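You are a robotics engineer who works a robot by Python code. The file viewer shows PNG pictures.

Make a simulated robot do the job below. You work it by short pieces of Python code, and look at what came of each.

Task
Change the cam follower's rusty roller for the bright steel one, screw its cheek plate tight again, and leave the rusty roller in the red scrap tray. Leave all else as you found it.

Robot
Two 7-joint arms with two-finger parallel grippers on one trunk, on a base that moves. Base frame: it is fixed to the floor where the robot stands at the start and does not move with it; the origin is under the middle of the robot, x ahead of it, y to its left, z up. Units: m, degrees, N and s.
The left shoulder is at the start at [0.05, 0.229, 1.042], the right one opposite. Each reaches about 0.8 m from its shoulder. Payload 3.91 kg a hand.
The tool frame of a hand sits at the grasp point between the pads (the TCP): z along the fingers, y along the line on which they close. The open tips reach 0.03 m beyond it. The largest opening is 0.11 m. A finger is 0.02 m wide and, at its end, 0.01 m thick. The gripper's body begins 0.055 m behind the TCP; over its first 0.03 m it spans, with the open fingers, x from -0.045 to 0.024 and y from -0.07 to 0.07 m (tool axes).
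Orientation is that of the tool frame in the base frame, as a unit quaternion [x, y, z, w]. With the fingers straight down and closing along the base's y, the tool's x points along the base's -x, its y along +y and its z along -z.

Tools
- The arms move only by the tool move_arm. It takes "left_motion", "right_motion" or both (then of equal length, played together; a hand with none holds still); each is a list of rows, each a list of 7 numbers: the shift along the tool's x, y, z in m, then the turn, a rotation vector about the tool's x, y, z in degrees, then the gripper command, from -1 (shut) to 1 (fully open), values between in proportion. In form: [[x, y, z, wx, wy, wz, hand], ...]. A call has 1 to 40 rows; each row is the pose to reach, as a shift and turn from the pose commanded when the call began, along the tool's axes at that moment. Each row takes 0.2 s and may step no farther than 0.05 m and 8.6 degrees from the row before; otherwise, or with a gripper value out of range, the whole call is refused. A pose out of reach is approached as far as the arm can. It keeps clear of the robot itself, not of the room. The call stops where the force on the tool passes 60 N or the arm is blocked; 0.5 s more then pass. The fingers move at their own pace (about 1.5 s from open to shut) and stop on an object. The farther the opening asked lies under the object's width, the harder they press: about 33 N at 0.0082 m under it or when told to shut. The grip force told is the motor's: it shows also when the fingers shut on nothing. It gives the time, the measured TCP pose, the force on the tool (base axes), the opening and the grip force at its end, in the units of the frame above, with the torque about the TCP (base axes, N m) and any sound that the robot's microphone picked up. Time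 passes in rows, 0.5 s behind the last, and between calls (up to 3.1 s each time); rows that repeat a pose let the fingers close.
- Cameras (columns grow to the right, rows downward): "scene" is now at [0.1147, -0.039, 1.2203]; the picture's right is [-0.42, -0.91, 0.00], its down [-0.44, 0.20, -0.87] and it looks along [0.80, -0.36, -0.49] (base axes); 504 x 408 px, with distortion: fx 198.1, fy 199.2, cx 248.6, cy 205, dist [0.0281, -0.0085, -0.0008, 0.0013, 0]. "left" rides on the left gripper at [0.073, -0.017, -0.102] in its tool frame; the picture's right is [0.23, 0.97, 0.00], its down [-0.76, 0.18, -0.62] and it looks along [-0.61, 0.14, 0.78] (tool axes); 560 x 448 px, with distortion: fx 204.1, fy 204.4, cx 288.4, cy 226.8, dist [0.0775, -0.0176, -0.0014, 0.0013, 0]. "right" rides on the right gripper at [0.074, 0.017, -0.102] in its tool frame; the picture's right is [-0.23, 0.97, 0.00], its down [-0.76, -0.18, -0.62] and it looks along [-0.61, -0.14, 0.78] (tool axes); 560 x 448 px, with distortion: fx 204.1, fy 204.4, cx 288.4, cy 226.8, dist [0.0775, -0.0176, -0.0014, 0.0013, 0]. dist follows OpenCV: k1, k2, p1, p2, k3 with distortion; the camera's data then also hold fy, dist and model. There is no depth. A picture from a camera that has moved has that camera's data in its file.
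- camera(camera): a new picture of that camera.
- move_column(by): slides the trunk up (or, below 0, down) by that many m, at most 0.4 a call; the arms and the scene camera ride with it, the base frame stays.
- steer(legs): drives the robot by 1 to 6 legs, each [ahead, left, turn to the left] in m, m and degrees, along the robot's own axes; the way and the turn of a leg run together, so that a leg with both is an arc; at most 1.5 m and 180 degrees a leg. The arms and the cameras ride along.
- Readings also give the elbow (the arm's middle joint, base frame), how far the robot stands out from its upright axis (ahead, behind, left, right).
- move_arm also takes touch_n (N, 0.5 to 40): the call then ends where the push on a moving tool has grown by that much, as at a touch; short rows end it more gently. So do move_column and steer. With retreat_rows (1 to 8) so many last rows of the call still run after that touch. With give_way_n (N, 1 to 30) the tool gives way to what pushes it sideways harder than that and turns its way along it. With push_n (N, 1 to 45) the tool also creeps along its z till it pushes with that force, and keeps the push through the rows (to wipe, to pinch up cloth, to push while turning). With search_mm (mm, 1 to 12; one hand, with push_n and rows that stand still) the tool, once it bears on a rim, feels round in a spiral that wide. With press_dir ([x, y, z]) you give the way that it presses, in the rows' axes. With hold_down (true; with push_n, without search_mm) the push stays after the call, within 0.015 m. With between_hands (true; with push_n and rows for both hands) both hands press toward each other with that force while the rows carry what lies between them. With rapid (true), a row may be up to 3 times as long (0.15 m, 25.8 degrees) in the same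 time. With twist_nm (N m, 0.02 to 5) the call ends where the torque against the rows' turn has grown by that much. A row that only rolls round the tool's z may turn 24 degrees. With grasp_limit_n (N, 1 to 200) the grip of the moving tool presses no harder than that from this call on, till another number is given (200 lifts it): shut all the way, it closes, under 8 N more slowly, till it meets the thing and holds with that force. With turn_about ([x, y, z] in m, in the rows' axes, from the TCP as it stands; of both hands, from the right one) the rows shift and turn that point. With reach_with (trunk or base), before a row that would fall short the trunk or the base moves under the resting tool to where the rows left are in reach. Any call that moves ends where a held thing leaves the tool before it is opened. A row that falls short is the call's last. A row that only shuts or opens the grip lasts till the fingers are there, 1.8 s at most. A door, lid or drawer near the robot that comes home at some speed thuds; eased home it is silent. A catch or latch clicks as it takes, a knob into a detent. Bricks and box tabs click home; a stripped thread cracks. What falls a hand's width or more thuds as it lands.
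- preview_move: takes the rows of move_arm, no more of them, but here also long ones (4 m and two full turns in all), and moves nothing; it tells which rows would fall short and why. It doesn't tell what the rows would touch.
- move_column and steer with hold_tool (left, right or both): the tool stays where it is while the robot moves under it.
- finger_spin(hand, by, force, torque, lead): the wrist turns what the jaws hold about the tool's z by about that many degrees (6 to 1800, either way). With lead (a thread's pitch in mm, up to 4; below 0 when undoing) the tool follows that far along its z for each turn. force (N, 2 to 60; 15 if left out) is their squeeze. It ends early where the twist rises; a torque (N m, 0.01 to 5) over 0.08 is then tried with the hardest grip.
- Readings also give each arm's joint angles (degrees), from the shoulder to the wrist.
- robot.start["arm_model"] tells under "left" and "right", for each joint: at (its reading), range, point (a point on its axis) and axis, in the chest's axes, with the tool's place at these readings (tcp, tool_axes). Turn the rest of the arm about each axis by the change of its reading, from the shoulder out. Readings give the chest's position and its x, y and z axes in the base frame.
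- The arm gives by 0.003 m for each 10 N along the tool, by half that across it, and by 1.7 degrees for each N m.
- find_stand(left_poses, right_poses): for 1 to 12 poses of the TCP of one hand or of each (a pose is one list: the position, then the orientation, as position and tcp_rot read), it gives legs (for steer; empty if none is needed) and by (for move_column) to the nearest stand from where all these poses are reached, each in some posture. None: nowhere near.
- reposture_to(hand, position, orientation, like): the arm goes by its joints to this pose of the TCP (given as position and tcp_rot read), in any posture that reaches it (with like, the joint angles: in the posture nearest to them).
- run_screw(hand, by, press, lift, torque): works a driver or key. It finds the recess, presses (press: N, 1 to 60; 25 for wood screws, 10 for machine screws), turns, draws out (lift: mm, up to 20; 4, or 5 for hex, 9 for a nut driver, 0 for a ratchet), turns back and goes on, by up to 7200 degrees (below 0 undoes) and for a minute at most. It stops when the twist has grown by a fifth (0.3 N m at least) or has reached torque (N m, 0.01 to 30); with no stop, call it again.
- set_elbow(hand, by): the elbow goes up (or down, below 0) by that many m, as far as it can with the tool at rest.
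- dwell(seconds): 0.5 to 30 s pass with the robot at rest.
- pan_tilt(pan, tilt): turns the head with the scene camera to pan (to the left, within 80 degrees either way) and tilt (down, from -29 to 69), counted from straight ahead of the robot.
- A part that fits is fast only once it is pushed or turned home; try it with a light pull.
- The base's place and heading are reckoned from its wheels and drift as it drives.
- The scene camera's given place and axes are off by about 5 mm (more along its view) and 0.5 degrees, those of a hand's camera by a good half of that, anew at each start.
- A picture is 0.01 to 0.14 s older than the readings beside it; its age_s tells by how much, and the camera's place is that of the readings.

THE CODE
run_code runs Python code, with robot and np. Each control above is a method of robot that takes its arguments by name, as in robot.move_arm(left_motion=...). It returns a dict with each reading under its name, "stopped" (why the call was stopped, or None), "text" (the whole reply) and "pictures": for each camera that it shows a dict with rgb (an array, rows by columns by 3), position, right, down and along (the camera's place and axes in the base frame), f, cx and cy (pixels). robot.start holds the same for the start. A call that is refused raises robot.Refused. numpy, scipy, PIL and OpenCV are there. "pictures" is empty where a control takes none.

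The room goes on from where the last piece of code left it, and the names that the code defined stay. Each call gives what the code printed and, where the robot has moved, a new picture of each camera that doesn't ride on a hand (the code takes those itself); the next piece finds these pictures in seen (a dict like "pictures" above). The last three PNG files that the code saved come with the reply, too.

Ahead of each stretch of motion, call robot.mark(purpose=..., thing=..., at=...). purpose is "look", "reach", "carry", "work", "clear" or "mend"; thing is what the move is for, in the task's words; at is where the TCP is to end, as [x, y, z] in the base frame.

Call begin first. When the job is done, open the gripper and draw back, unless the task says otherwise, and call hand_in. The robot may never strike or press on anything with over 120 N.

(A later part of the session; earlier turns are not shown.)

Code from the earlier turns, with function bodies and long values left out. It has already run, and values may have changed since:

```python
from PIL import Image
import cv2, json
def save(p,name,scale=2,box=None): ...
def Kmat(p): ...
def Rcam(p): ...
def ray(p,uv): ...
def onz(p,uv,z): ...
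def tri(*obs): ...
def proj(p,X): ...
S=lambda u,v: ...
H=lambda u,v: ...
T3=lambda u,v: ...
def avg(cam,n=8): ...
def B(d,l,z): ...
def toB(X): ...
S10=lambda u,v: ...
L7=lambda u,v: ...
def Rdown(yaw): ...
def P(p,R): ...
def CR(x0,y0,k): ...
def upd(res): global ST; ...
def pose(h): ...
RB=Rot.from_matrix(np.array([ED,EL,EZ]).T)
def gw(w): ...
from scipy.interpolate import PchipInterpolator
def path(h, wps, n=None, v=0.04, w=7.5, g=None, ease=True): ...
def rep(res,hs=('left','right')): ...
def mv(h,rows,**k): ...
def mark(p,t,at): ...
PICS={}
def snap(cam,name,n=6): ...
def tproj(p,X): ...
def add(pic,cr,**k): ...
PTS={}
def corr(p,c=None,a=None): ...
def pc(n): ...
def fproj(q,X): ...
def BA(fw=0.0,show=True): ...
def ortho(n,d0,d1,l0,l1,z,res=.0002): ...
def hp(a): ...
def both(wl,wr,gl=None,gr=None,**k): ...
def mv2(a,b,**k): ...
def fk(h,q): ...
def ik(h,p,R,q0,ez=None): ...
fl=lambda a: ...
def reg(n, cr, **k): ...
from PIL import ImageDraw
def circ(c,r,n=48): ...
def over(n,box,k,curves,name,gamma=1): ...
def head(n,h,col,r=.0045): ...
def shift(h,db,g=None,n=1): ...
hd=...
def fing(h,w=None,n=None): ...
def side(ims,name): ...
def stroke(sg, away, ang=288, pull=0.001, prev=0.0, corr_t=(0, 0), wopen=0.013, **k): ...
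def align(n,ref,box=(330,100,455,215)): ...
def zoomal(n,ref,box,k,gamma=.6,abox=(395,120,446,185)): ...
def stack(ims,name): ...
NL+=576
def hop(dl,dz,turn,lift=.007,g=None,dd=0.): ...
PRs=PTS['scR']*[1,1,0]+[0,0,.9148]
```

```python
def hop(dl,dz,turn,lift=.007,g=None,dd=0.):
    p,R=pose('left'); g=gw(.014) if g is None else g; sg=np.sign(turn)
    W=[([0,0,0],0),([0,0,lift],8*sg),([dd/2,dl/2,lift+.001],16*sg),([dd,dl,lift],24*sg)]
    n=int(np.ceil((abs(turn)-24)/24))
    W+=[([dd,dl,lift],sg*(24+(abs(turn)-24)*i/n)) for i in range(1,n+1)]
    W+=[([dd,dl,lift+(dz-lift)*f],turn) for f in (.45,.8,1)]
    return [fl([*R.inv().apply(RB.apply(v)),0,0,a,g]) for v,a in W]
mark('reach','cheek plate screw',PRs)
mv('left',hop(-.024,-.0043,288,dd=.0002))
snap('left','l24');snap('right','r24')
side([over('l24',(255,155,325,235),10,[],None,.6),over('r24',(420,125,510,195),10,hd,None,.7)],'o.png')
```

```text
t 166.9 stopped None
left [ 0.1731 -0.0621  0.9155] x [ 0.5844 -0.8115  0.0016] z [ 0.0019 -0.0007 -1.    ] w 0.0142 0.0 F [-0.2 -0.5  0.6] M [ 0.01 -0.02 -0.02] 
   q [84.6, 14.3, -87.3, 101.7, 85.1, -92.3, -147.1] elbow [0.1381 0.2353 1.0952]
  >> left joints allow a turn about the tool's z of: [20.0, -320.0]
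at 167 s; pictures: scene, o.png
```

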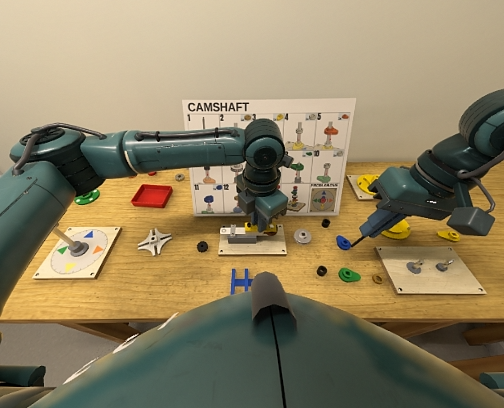

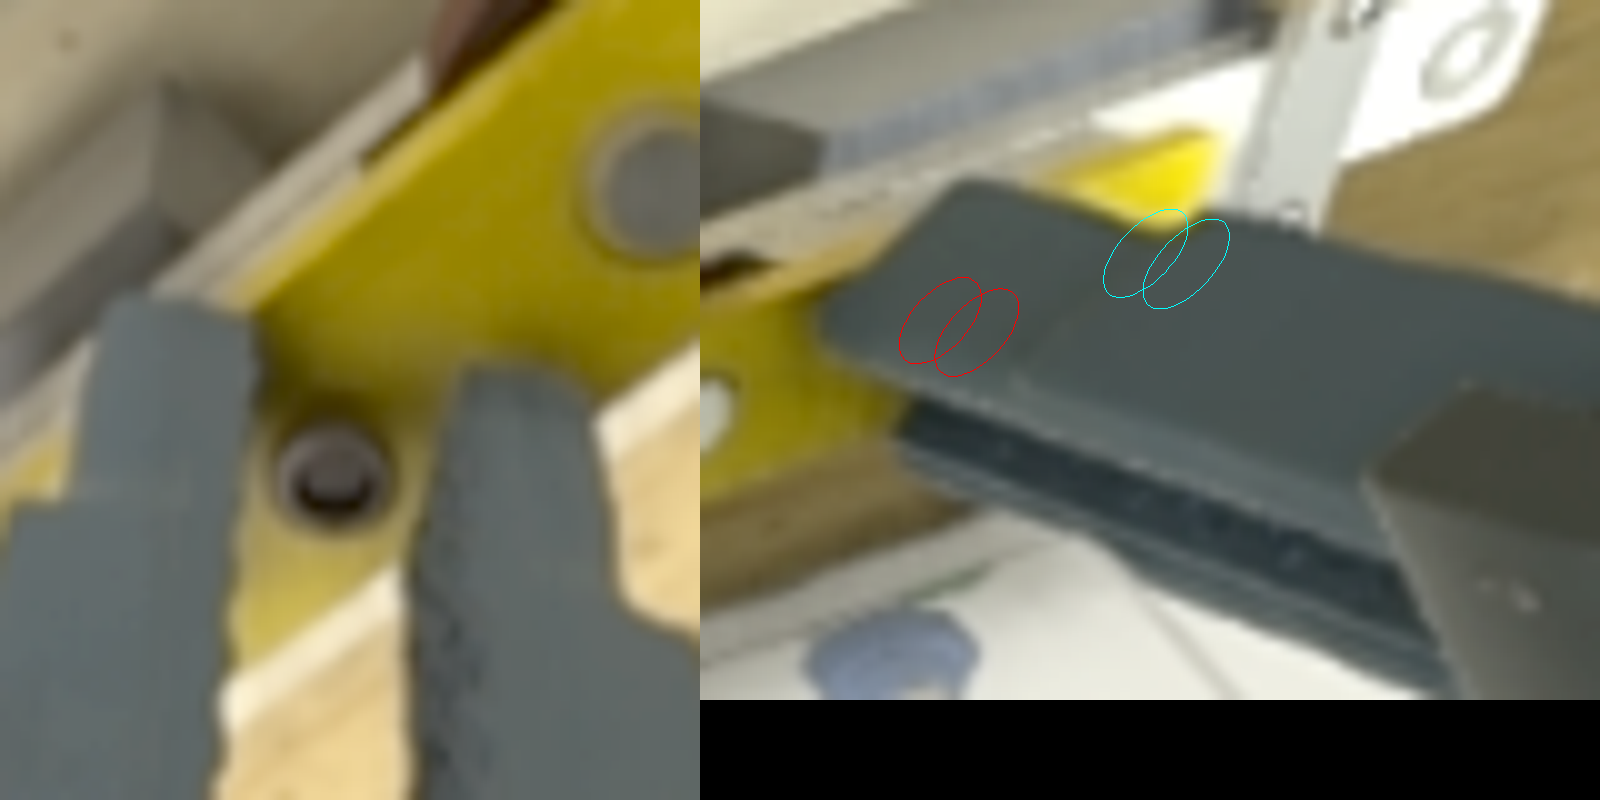

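```python
mark('work','cheek plate screw',PRs+[0,0,.004])
mv('left',[[0,0,0,0,0,0,-1]]+[[0,0,-.00064*i/12,0,0,-24.*i,-1] for i in range(1,13)]); snap('right','r25')
res=stroke(-1,-.001,pull=0); snap('right','r26')
res=stroke(-1,-.001,pull=.001); snap('right','r27'); NR=359+864
stack([zoomal(n,'r17',(430,143,490,169),12,abox=(385,120,432,185)) for n in ('r17','r25','r26','r27')],'o.png')
```

```text
t 170.3 stopped None
left [ 0.1741 -0.0604  0.9169] x [-0.5865 -0.8099  0.0014] z [ 0.0073 -0.0071 -0.9999] w 0.0088 15.3 F [1.8 0.2 2.5] M [-0.01 -0.01 -0.01] 
   q [78.0, 13.7, -80.1, 102.1, 79.6, -98.8, 140.4] elbow [0.136  0.2322 1.0614]
  >> left joints allow a turn about the tool's z of: [310.0, -30.0]
t 176.9 None [ 0.1729 -0.0624  0.9155] w 0.0089 16.3 Ftool [0.6 0.5 0.2] Mz 0.02 chest 1.1214 elbow [0.13 0.23 1.06] []
t 183.8 None [ 0.1741 -0.0605  0.9169] w 0.0089 19.7 Ftool [-0.5  0.8  0.8] Mz 0.02 chest 1.1215 elbow [0.13 0.23 1.06] []
at 184 s; pictures: scene, o.png
```

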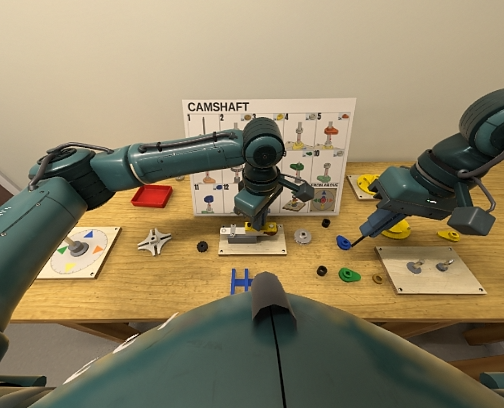

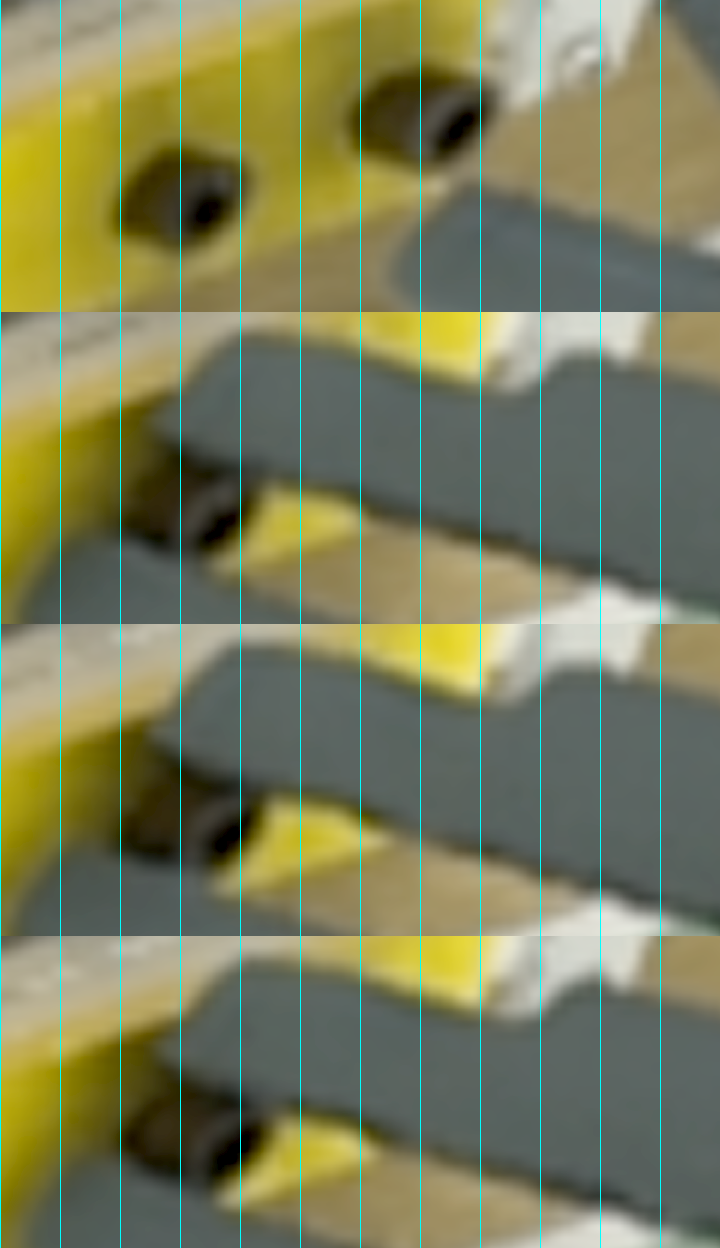

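```python
res=stroke(-1,-.001,ang=300,prev=.001,pull=.002); snap('right','r28'); NR+=300
stack([zoomal(n,'r17',(430,143,490,169),12,abox=(385,120,432,185)) for n in ('r27','r28')],'o.png')
```

```text
t 191.5 None [ 0.1736 -0.0601  0.9192] w 0.0089 20.4 Ftool [ 1.2 -1.2  0.4] Mz -0.04 chest 1.123 elbow [0.14 0.24 1.07] []
at 192 s; pictures: scene, o.png
```

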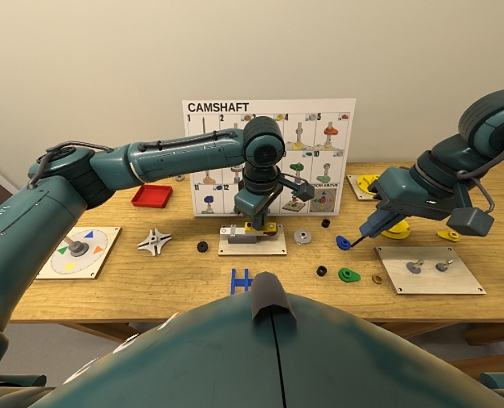

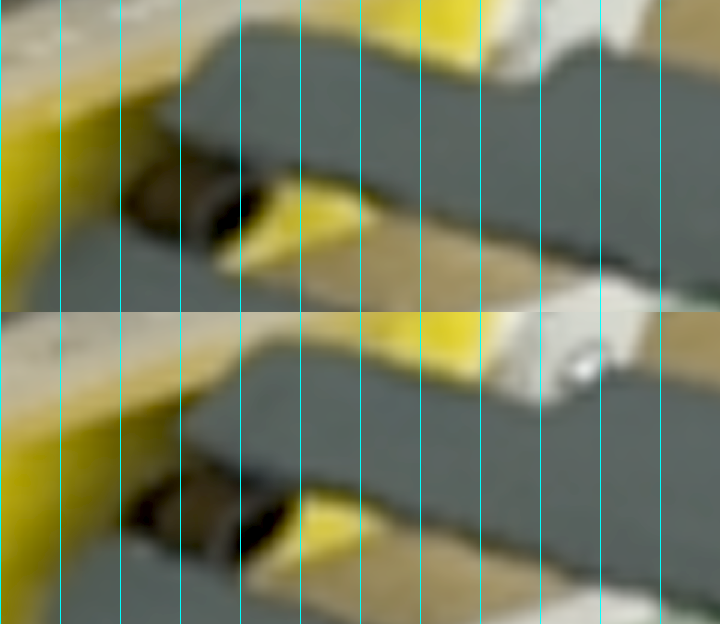

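```python
PPL=B(.1735,-.0635,.9082)
mark('reach','cheek plate',PPL)
rows=hop(-.0022,.003,156,g=gw(.036),lift=.008)[:-3]
mv('left',rows)
snap('left','l29');snap('right','r29')
side([over('l29',(245,135,335,245),8,[],None,.7),over('r29',(390,120,510,210),8,hd,None,.7)],'o.png')
```

```text
t 194.4 stopped None
left [ 0.1748 -0.0627  0.9277] x [ 0.211   0.9775 -0.0072] z [-0.0012 -0.0071 -1.    ] w 0.0359 0.1 F [-0.3 -0.1 -1.2] M [-0.01 -0.01 -0.02] 
   q [83.6, 13.7, -84.2, 101.3, 84.8, -95.2, -15.2] elbow [0.1376 0.2362 1.0899]
  >> left joints allow a turn about the tool's z of: [150.0, -190.0]
at 194 s; pictures: scene, o.png
```

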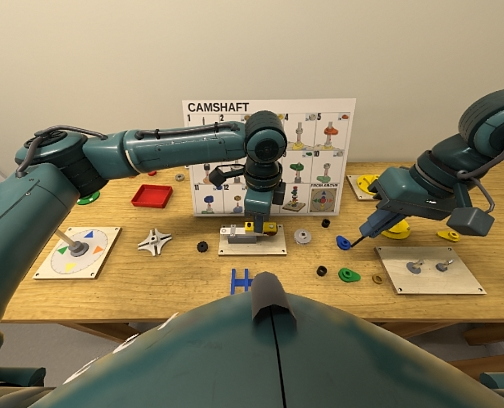

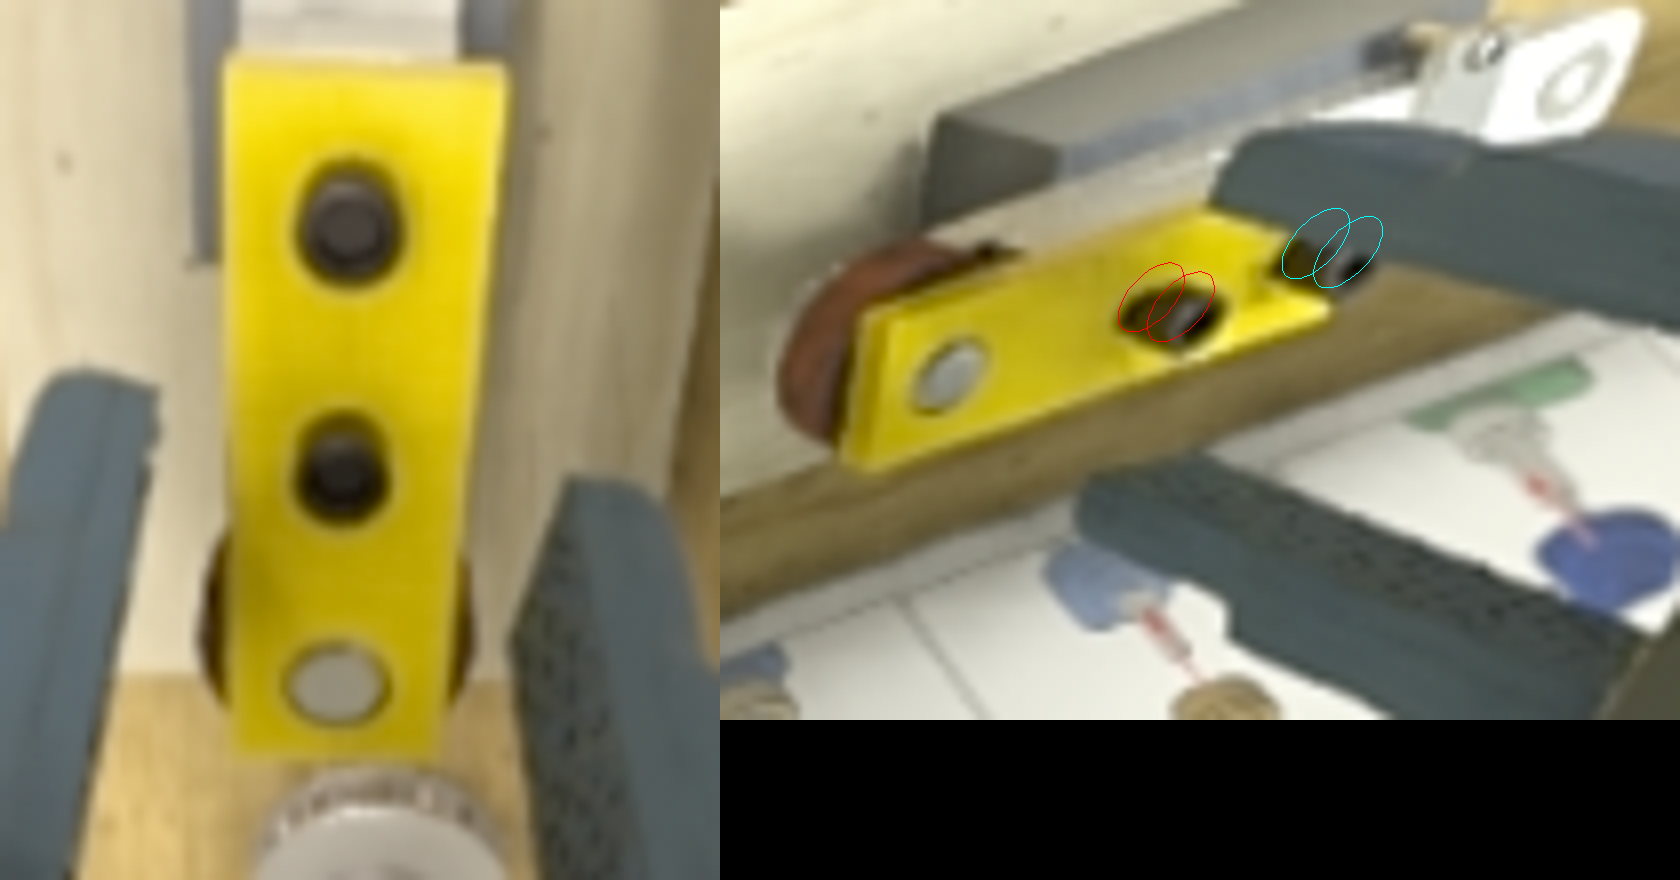

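```python
def zof(n,uv,X):
    o,d=ray(pc(n),uv); t=((X-o)[:2]@d[:2])/(d[:2]@d[:2]); return toB(o+t*d)
c=CR(250,135,6)
print(zof('l4',c(858,757),PTS['plFL']),zof('l4',c(1010,778),PTS['plBL']))
zp=toB(PTS['piv'])[2]; print(zp,toB(onz(pc('l4'),c(850,708),zp)),toB(onz(pc('l4'),c(962,723),zp)))
over('l4',(360,235,440,295),16,[],'o.png',.9)
over('r17',(380,110,470,190),14,[],'o2.png',.7)
Image.fromarray(np.hstack([ortho('l12',.38,.49,.15,.26,.829,.0002),ortho('s2',.38,.49,.15,.26,.829,.0002)])).save('o3.png')
```

```text
[ 0.1608 -0.0276  0.8792] [ 0.1851 -0.027   0.8787]
0.8669050078851664 [ 0.1656 -0.0287  0.8669] [ 0.184  -0.0277  0.8669]
at 194 s; pictures: o.png, o2.png, o3.png
```

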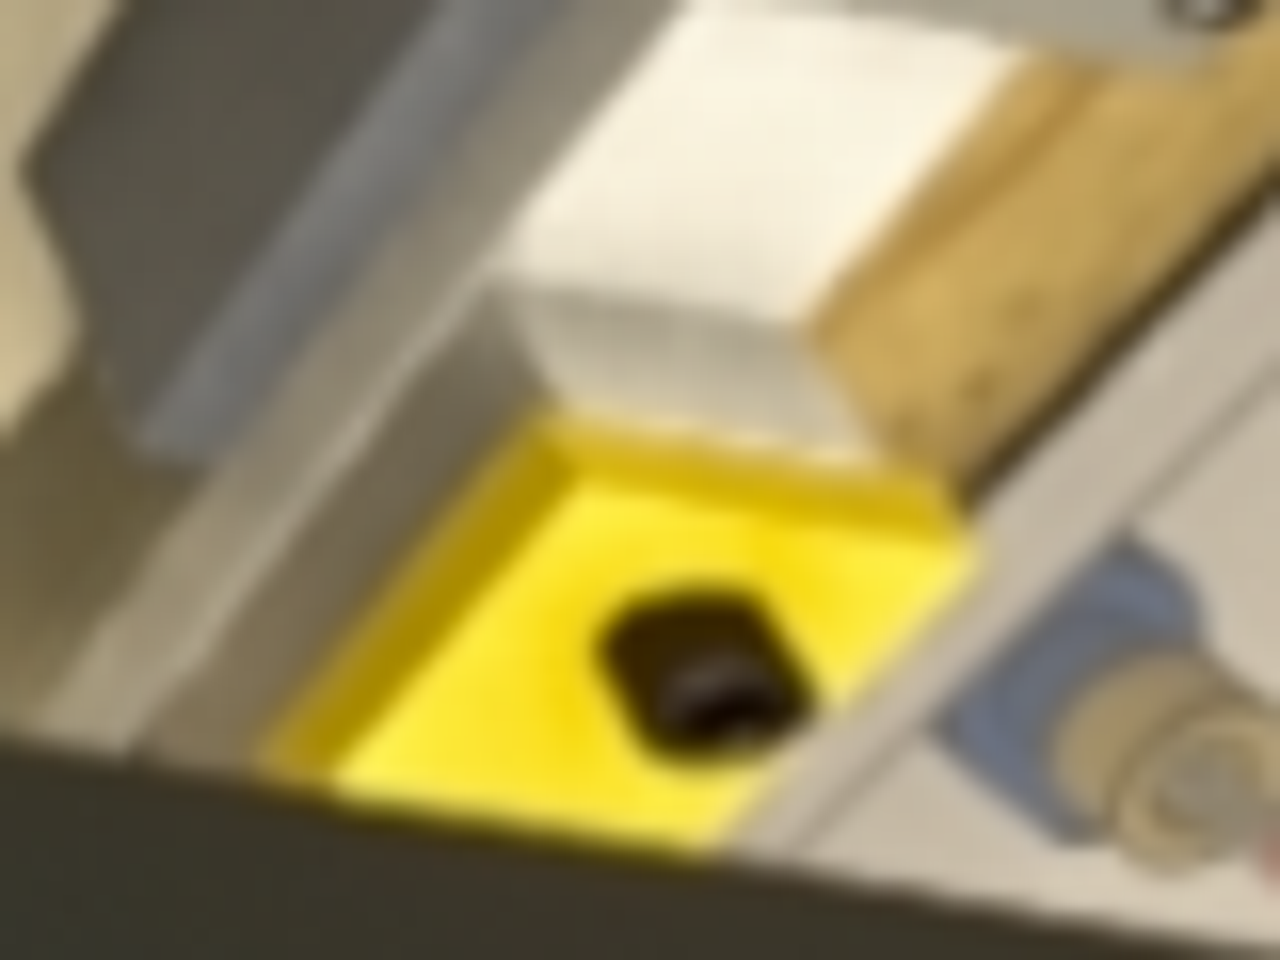

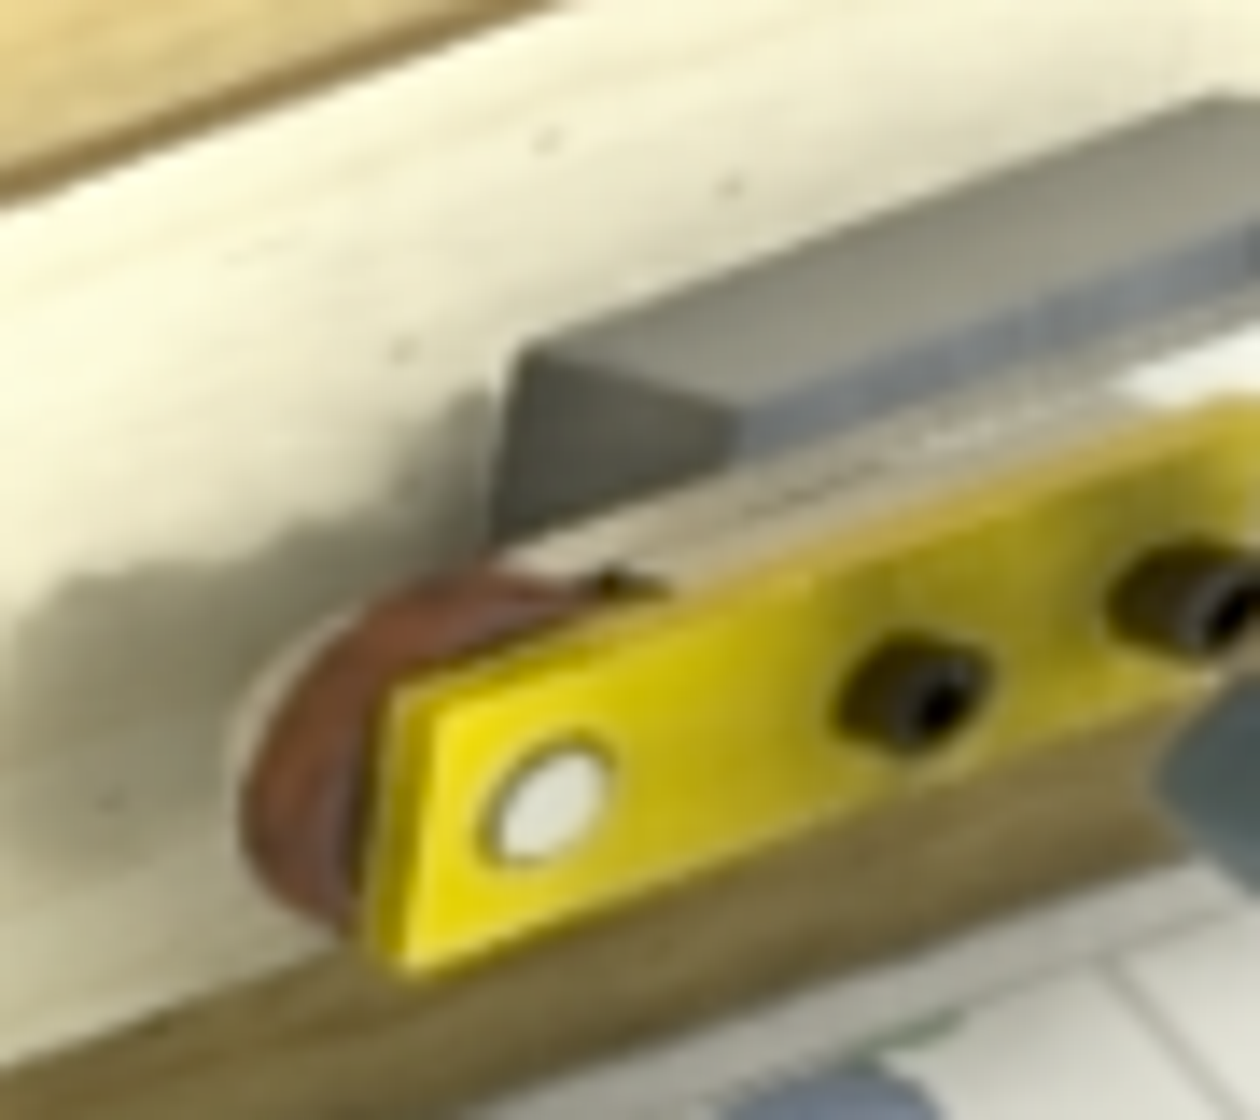

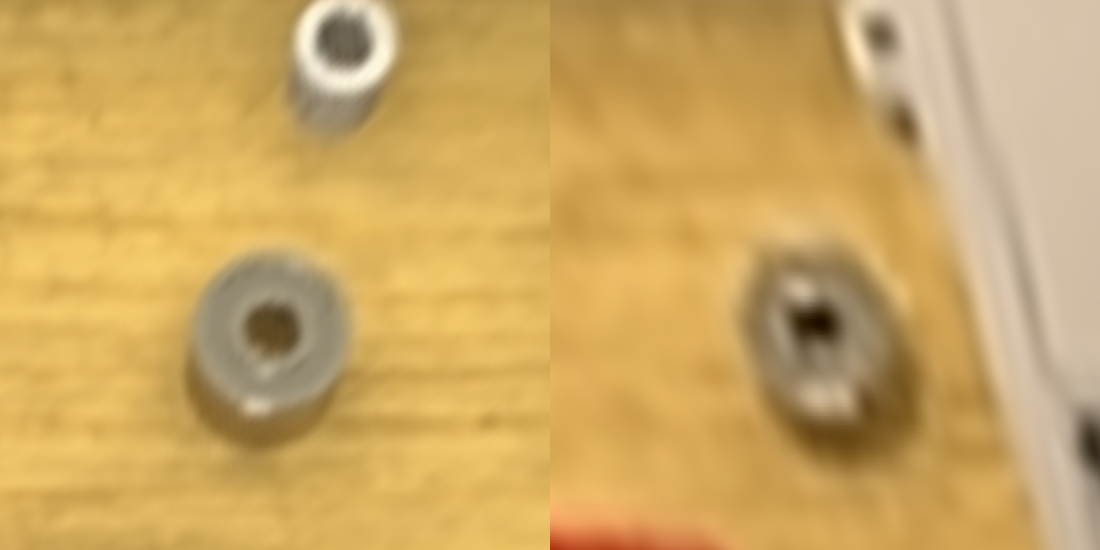

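```python
PPL=B(.1738,-.063,.908)
mark('reach','cheek plate',PPL)
mv('left',path('left',[(PPL+[0,0,.008],Rdown(-89.7)),(PPL,Rdown(-89.7))],v=.008))
snap('left','l30')
mv('left',[[0,0,0,0,0,0,-1]],grasp_limit_n=25)
snap('left','l31');snap('right','r31'); PLATE_PICK=pose('left')
side([over('l30',(245,135,335,255),6,[],None,.7),over('l31',(245,135,335,255),6,[],None,.7),over('r31',(390,110,480,200),8,[],None,.7)],'o.png')
```

```text
t 195.6 stopped None
left [ 0.1734 -0.0632  0.907 ] x [-0.0032  1.      0.    ] z [ 0.  0. -1.] w 0.0359 0.1 F [ 0.3 -0.2  0.6] M [ 0.01 -0.04  0.  ] 
   q [82.1, 13.7, -86.0, 101.2, 82.9, -93.5, -2.9] elbow [0.1381 0.2332 1.0811]
  >> left joints allow a turn about the tool's z of: [170.0, -180.0]
t 196.6 stopped None
left [ 0.1735 -0.0632  0.907 ] x [-0.0032  1.      0.    ] z [ 0.  0. -1.] w 0.0236 22.3 F [ 0.9 -0.2  1.2] M [0.   0.02 0.01] 
   q [82.1, 13.7, -86.0, 101.2, 82.9, -93.5, -2.9] elbow [0.1381 0.2332 1.0811]
  >> left joints allow a turn about the tool's z of: [170.0, -180.0]
at 197 s; pictures: scene, o.png
```

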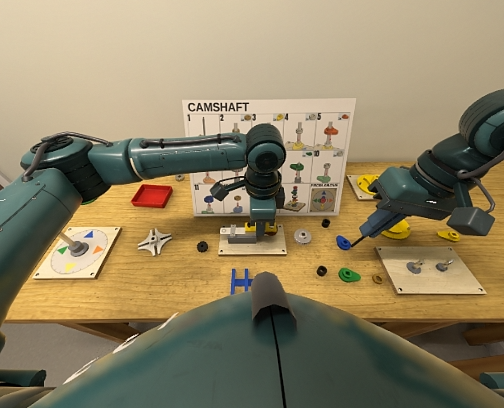

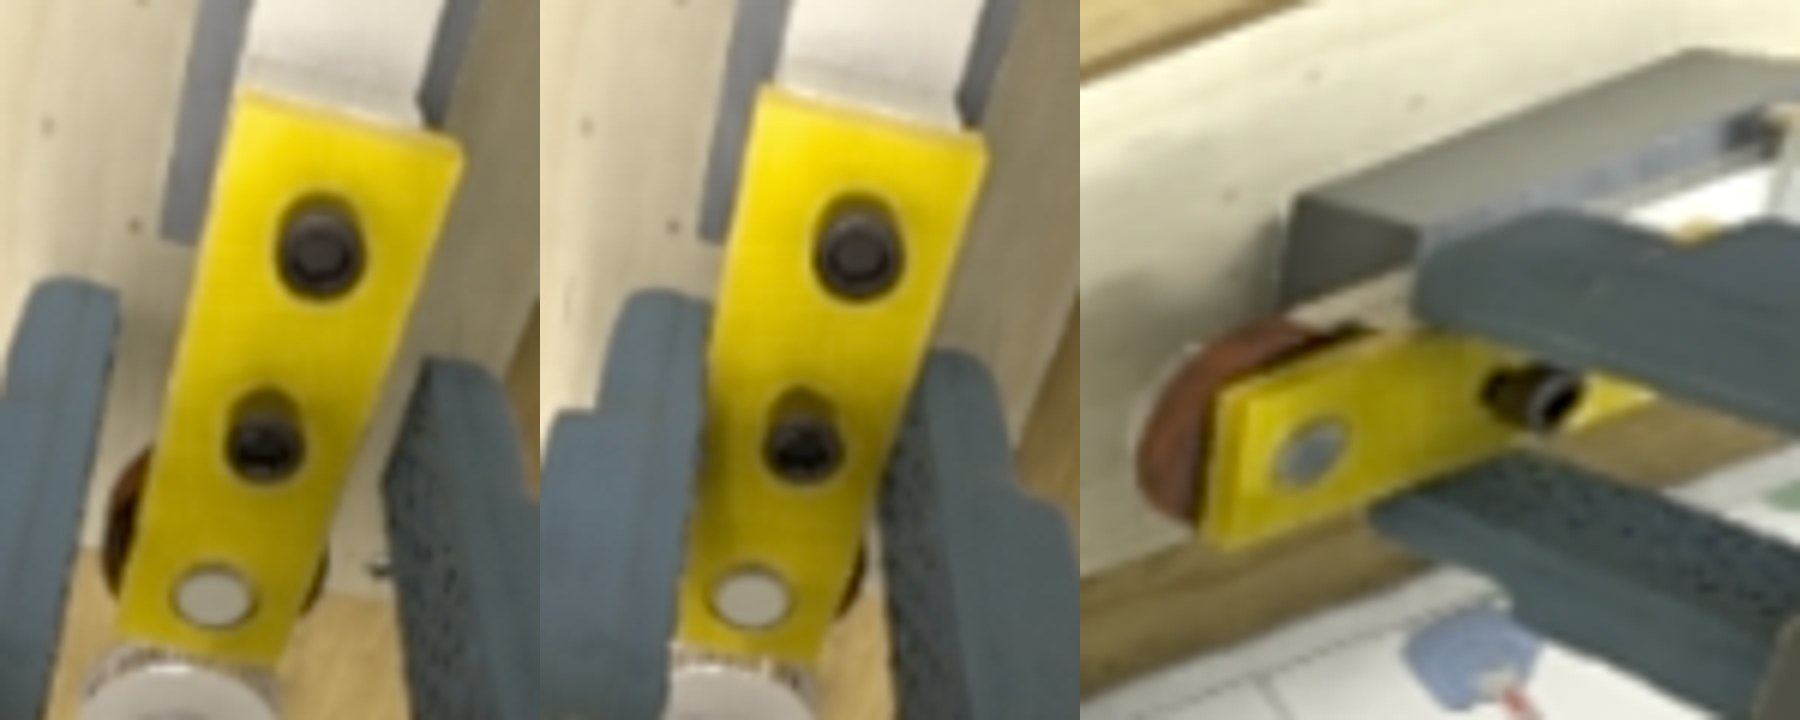

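```python
mark('carry','cheek plate',B(.0637,-.091,.856))
mv('left',shift('left',[0,0,.02],n=6),touch_n=8)
snap('left','l32');snap('right','r32')
side([over('l32',(245,115,335,255),6,[],None,.7),over('r32',(390,110,520,215),8,[],None,.7)],'o.png')
```

```text
t 198.2 stopped None
left [ 0.1741 -0.0636  0.9268] x [-0.0032  1.      0.    ] z [ 0.  0. -1.] w 0.0236 21.9 F [ 0.1  0.3 -0.2] M [-0.02 -0.03 -0.01] 
   q [83.7, 13.5, -84.3, 101.3, 84.9, -95.4, -2.7] elbow [0.1387 0.2351 1.09  ]
  >> left joints allow a turn about the tool's z of: [170.0, -180.0]
at 198 s; pictures: scene, o.png
```

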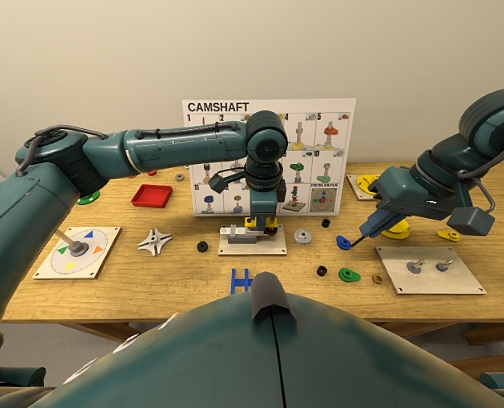

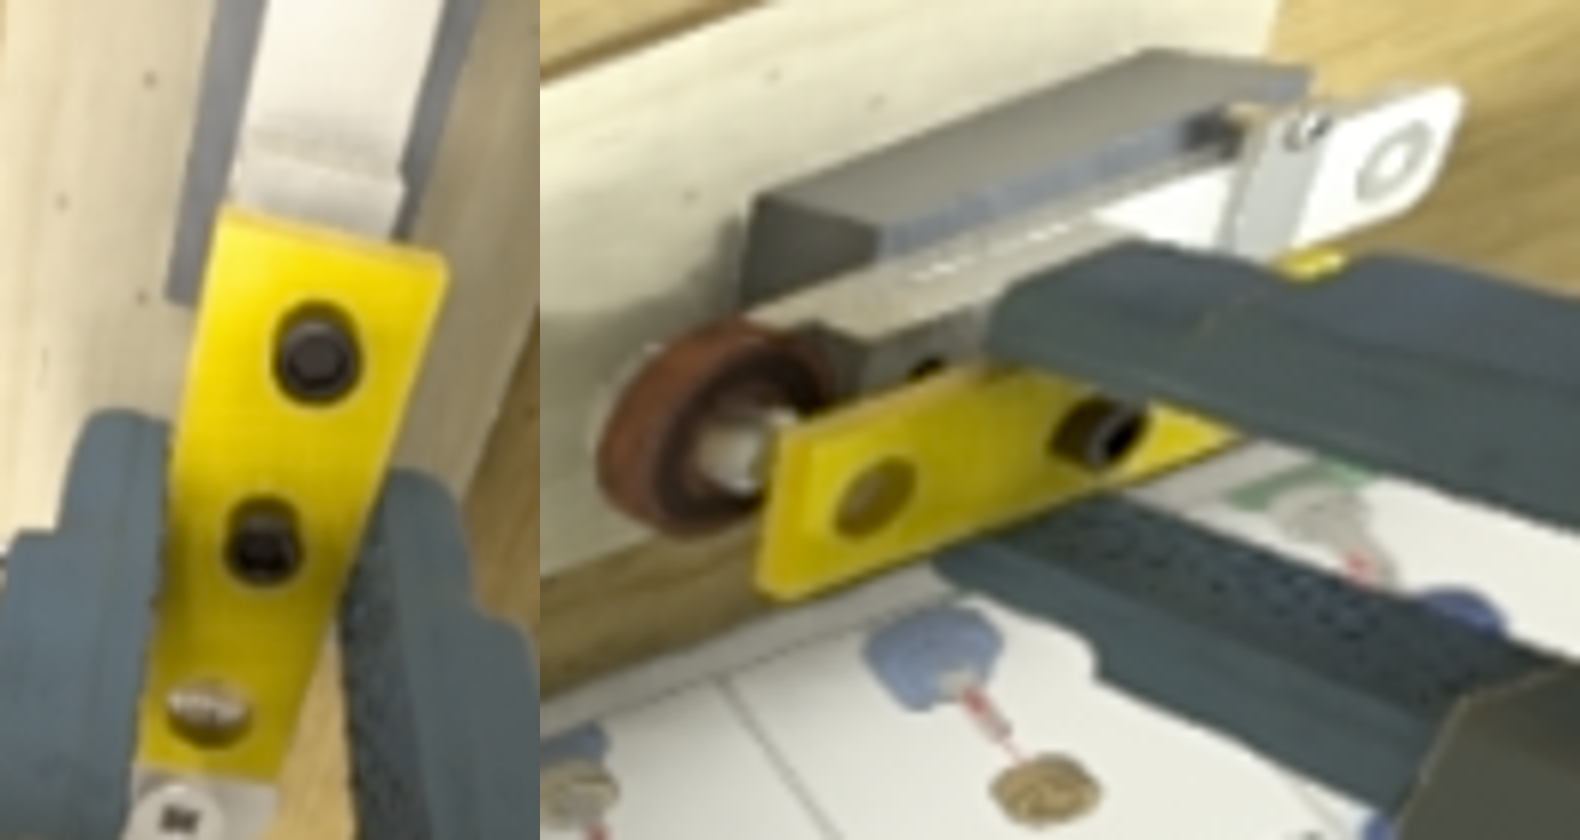

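```python
PREST=B(.0638,-.091,.856)
rows=path('left',[(B(.12,-.076,.925),Rdown(-89.7)),(B(.066,-.0905,.89),Rdown(-89.7)),(PREST+[0,0,.01],Rdown(-89.7))],v=.022)
t=robot.preview_move(left_motion=rows)['text']; print(t)
if t.startswith('every'):
    mv('left',rows)
    snap('left','l33');snap('right','r33')
    mk=[([PTS[n]],'red') for n in ('b1BL','b1BR','b2BL','b2BR','rFR','rBR','h2','bFR')]
    over('l33',(215,70,375,260),6,mk,'o.png',.7); save(PICS['r33'],'r.png',2)
```

```text
every row is in reach
t 200.3 stopped None
left [ 0.0625 -0.0903  0.8665] x [-0.0032  1.      0.    ] z [ 0.  0. -1.] w 0.0236 22.4 F [ 0.4  0.  -0.2] M [ 0.02 -0.    0.  ] 
   q [77.6, 7.4, -92.8, 115.4, 77.0, -91.3, 18.2] elbow [0.1364 0.1994 1.0551]
  >> left joints allow a turn about the tool's z of: [190.0, -160.0]
at 200 s; pictures: scene, o.png, r.png
```

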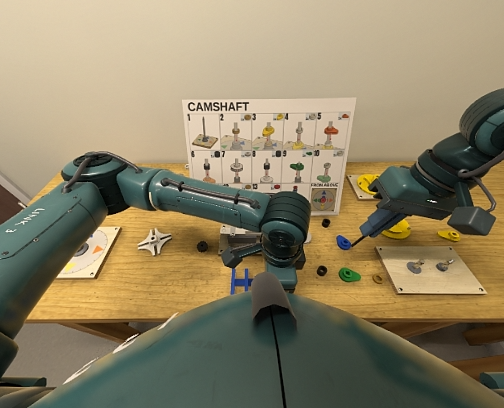

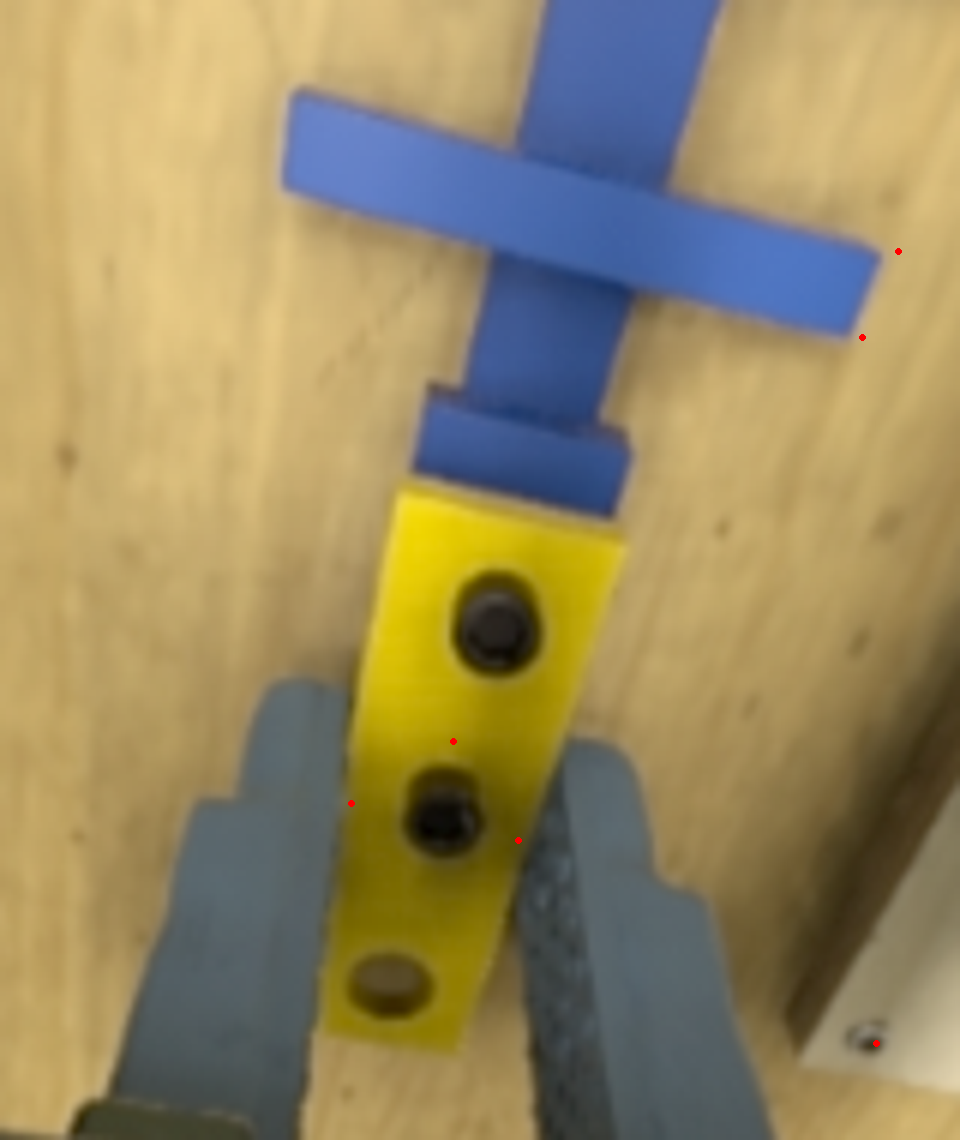

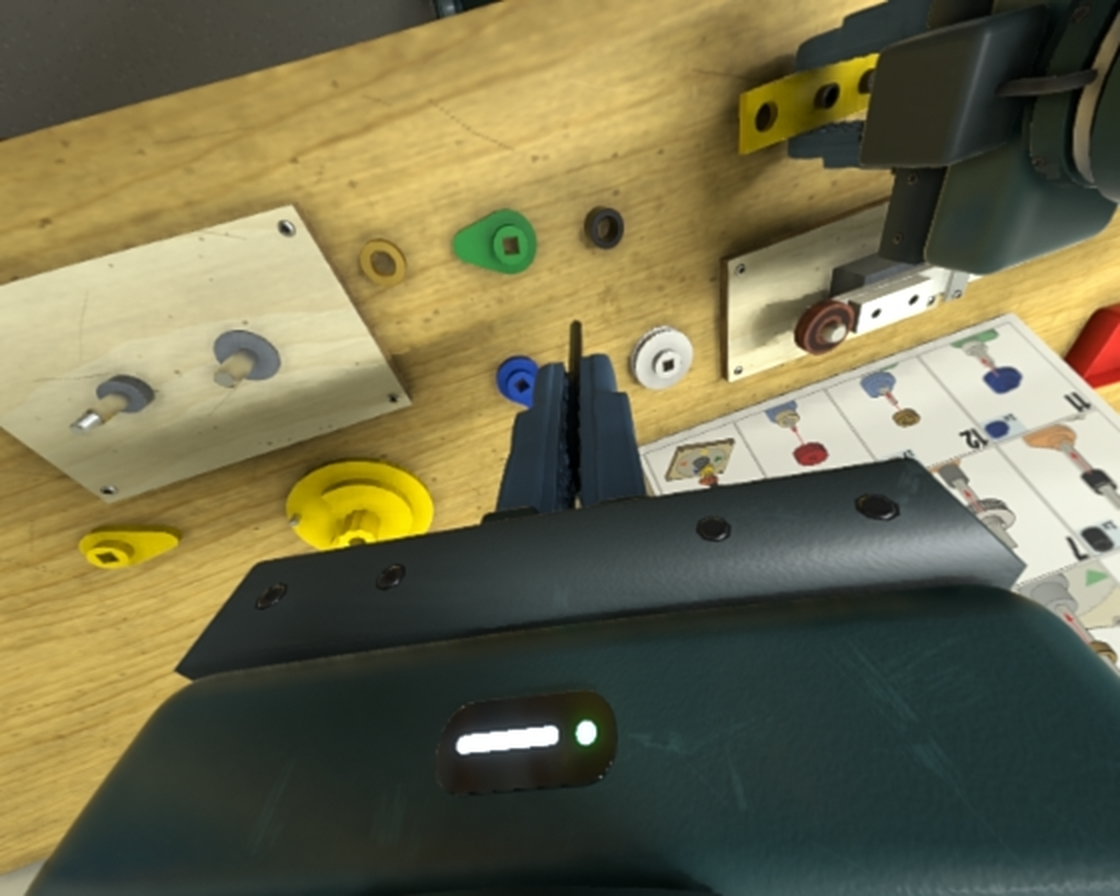

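```python
c=CR(215,70,6); q=pc('l33')
bl=np.mean([toB(onz(q,c(*u),.827)) for u in ((424,402),(634,449))],0); pl=np.mean([toB(onz(q,c(*u),.8424)) for u in ((400,490),(628,543))],0)
sL=toB(onz(q,c(497,634),.8474)); sR=toB(onz(q,c(443,824),.8474)); print(bl,pl,sL,sR)
dd=bl[0]-(sL[0]+sR[0])/2; dl=(bl[1]-.024)-(sL[1]+sR[1])/2; print(dd,dl)
dd=np.clip(dd,-.002,.002); dl=np.clip(dl,-.002,.002)
p,R=pose('left')
rows=[fl([*R.inv().apply(RB.apply([dd,dl,-z])),0,0,0,-1]) for z in (.004,.007,.0085,.0095,.0105,.0115,.0125)]
mv('left',rows,touch_n=3)
snap('left','l34'); over('l34',(215,90,375,270),6,[],'o.png',.7)
```

```text
[ 0.0628 -0.0501  0.827 ] [ 0.0618 -0.0548  0.8424] [ 0.0624 -0.065   0.8474] [ 0.0623 -0.0888  0.8474]
0.0003925136003503499 0.0027743754485441002
t 201.8 stopped stopped in row 5 (left hand): the force on the tool changed by as much as was asked; the commanded pose now lies on the row's line, as far along as the tool got
left [ 0.0635 -0.0897  0.8595] x [-0.0017  1.      0.    ] z [ 0.  0. -1.] w 0.0236 22.1 F [-0.5 -0.   0.2] M [ 0.01 -0.02  0.  ] 
   q [76.9, 7.7, -93.6, 115.1, 76.0, -90.7, 17.8] elbow [0.1358 0.2014 1.0501]
  >> left joints allow a turn about the tool's z of: [190.0, -160.0]
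  >> stopped in row 5 (left hand): the force on the tool changed by as much as was asked; the commanded pose now lies on the row's line, as far along as the tool got
at 202 s; pictures: scene, o.png
```

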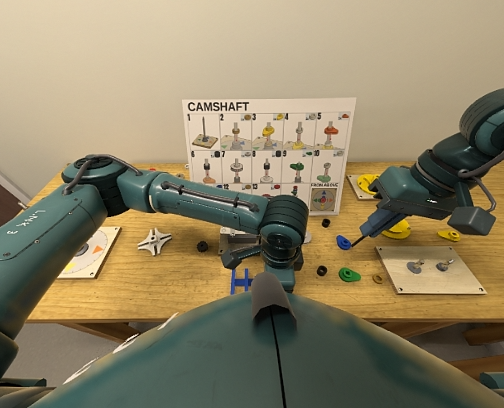

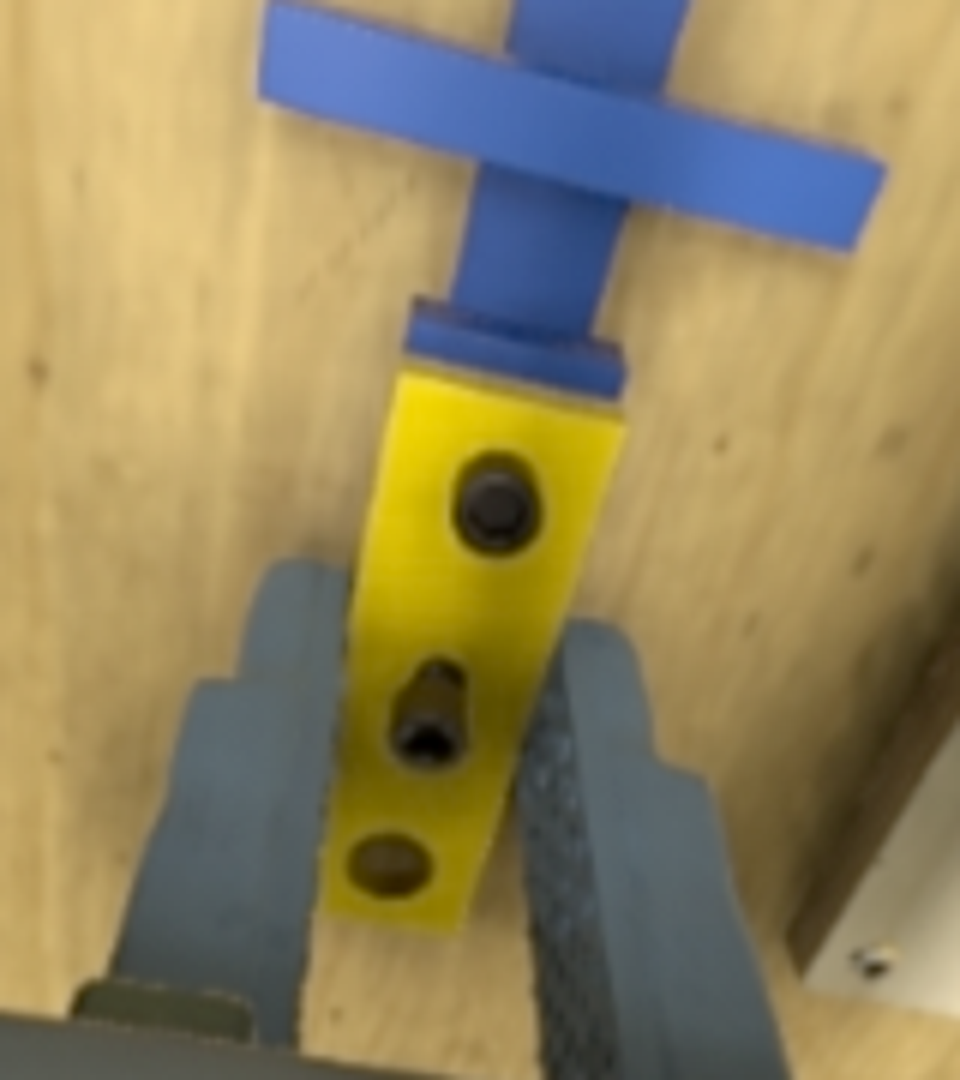

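```python
snap('right','r34')
side([over('r33',(355,10,445,100),9,[],None,.55),over('r34',(355,10,445,100),9,[],None,.55)],'o.png')
side([over('l33',(265,130,325,250),9,[],None,.55),over('l34',(265,130,325,250),9,[],None,.55)],'o2.png')
c=CR(215,90,6); q=pc('l34')
print([toB(onz(q,c(*u),.827)) for u in ((410,316),(627,365),(887,168),(851,253))])
print([toB(onz(q,c(*u),.8345)) for u in ((400,372),(628,424))])
Image.fromarray(np.vstack([ortho(n,.04,.10,-.11,.01,.827,.0001) for n in ('r8','l3')])).save('o3.png')
```

```text
[array([ 0.0515, -0.0501,  0.827 ]), array([ 0.0749, -0.0496,  0.827 ]), array([ 0.0929, -0.0271,  0.827 ]), array([ 0.0929, -0.0346,  0.827 ])]
[array([ 0.0514, -0.0533,  0.8345]), array([ 0.0753, -0.053 ,  0.8345])]
at 202 s; pictures: o.png, o2.png, o3.png
```

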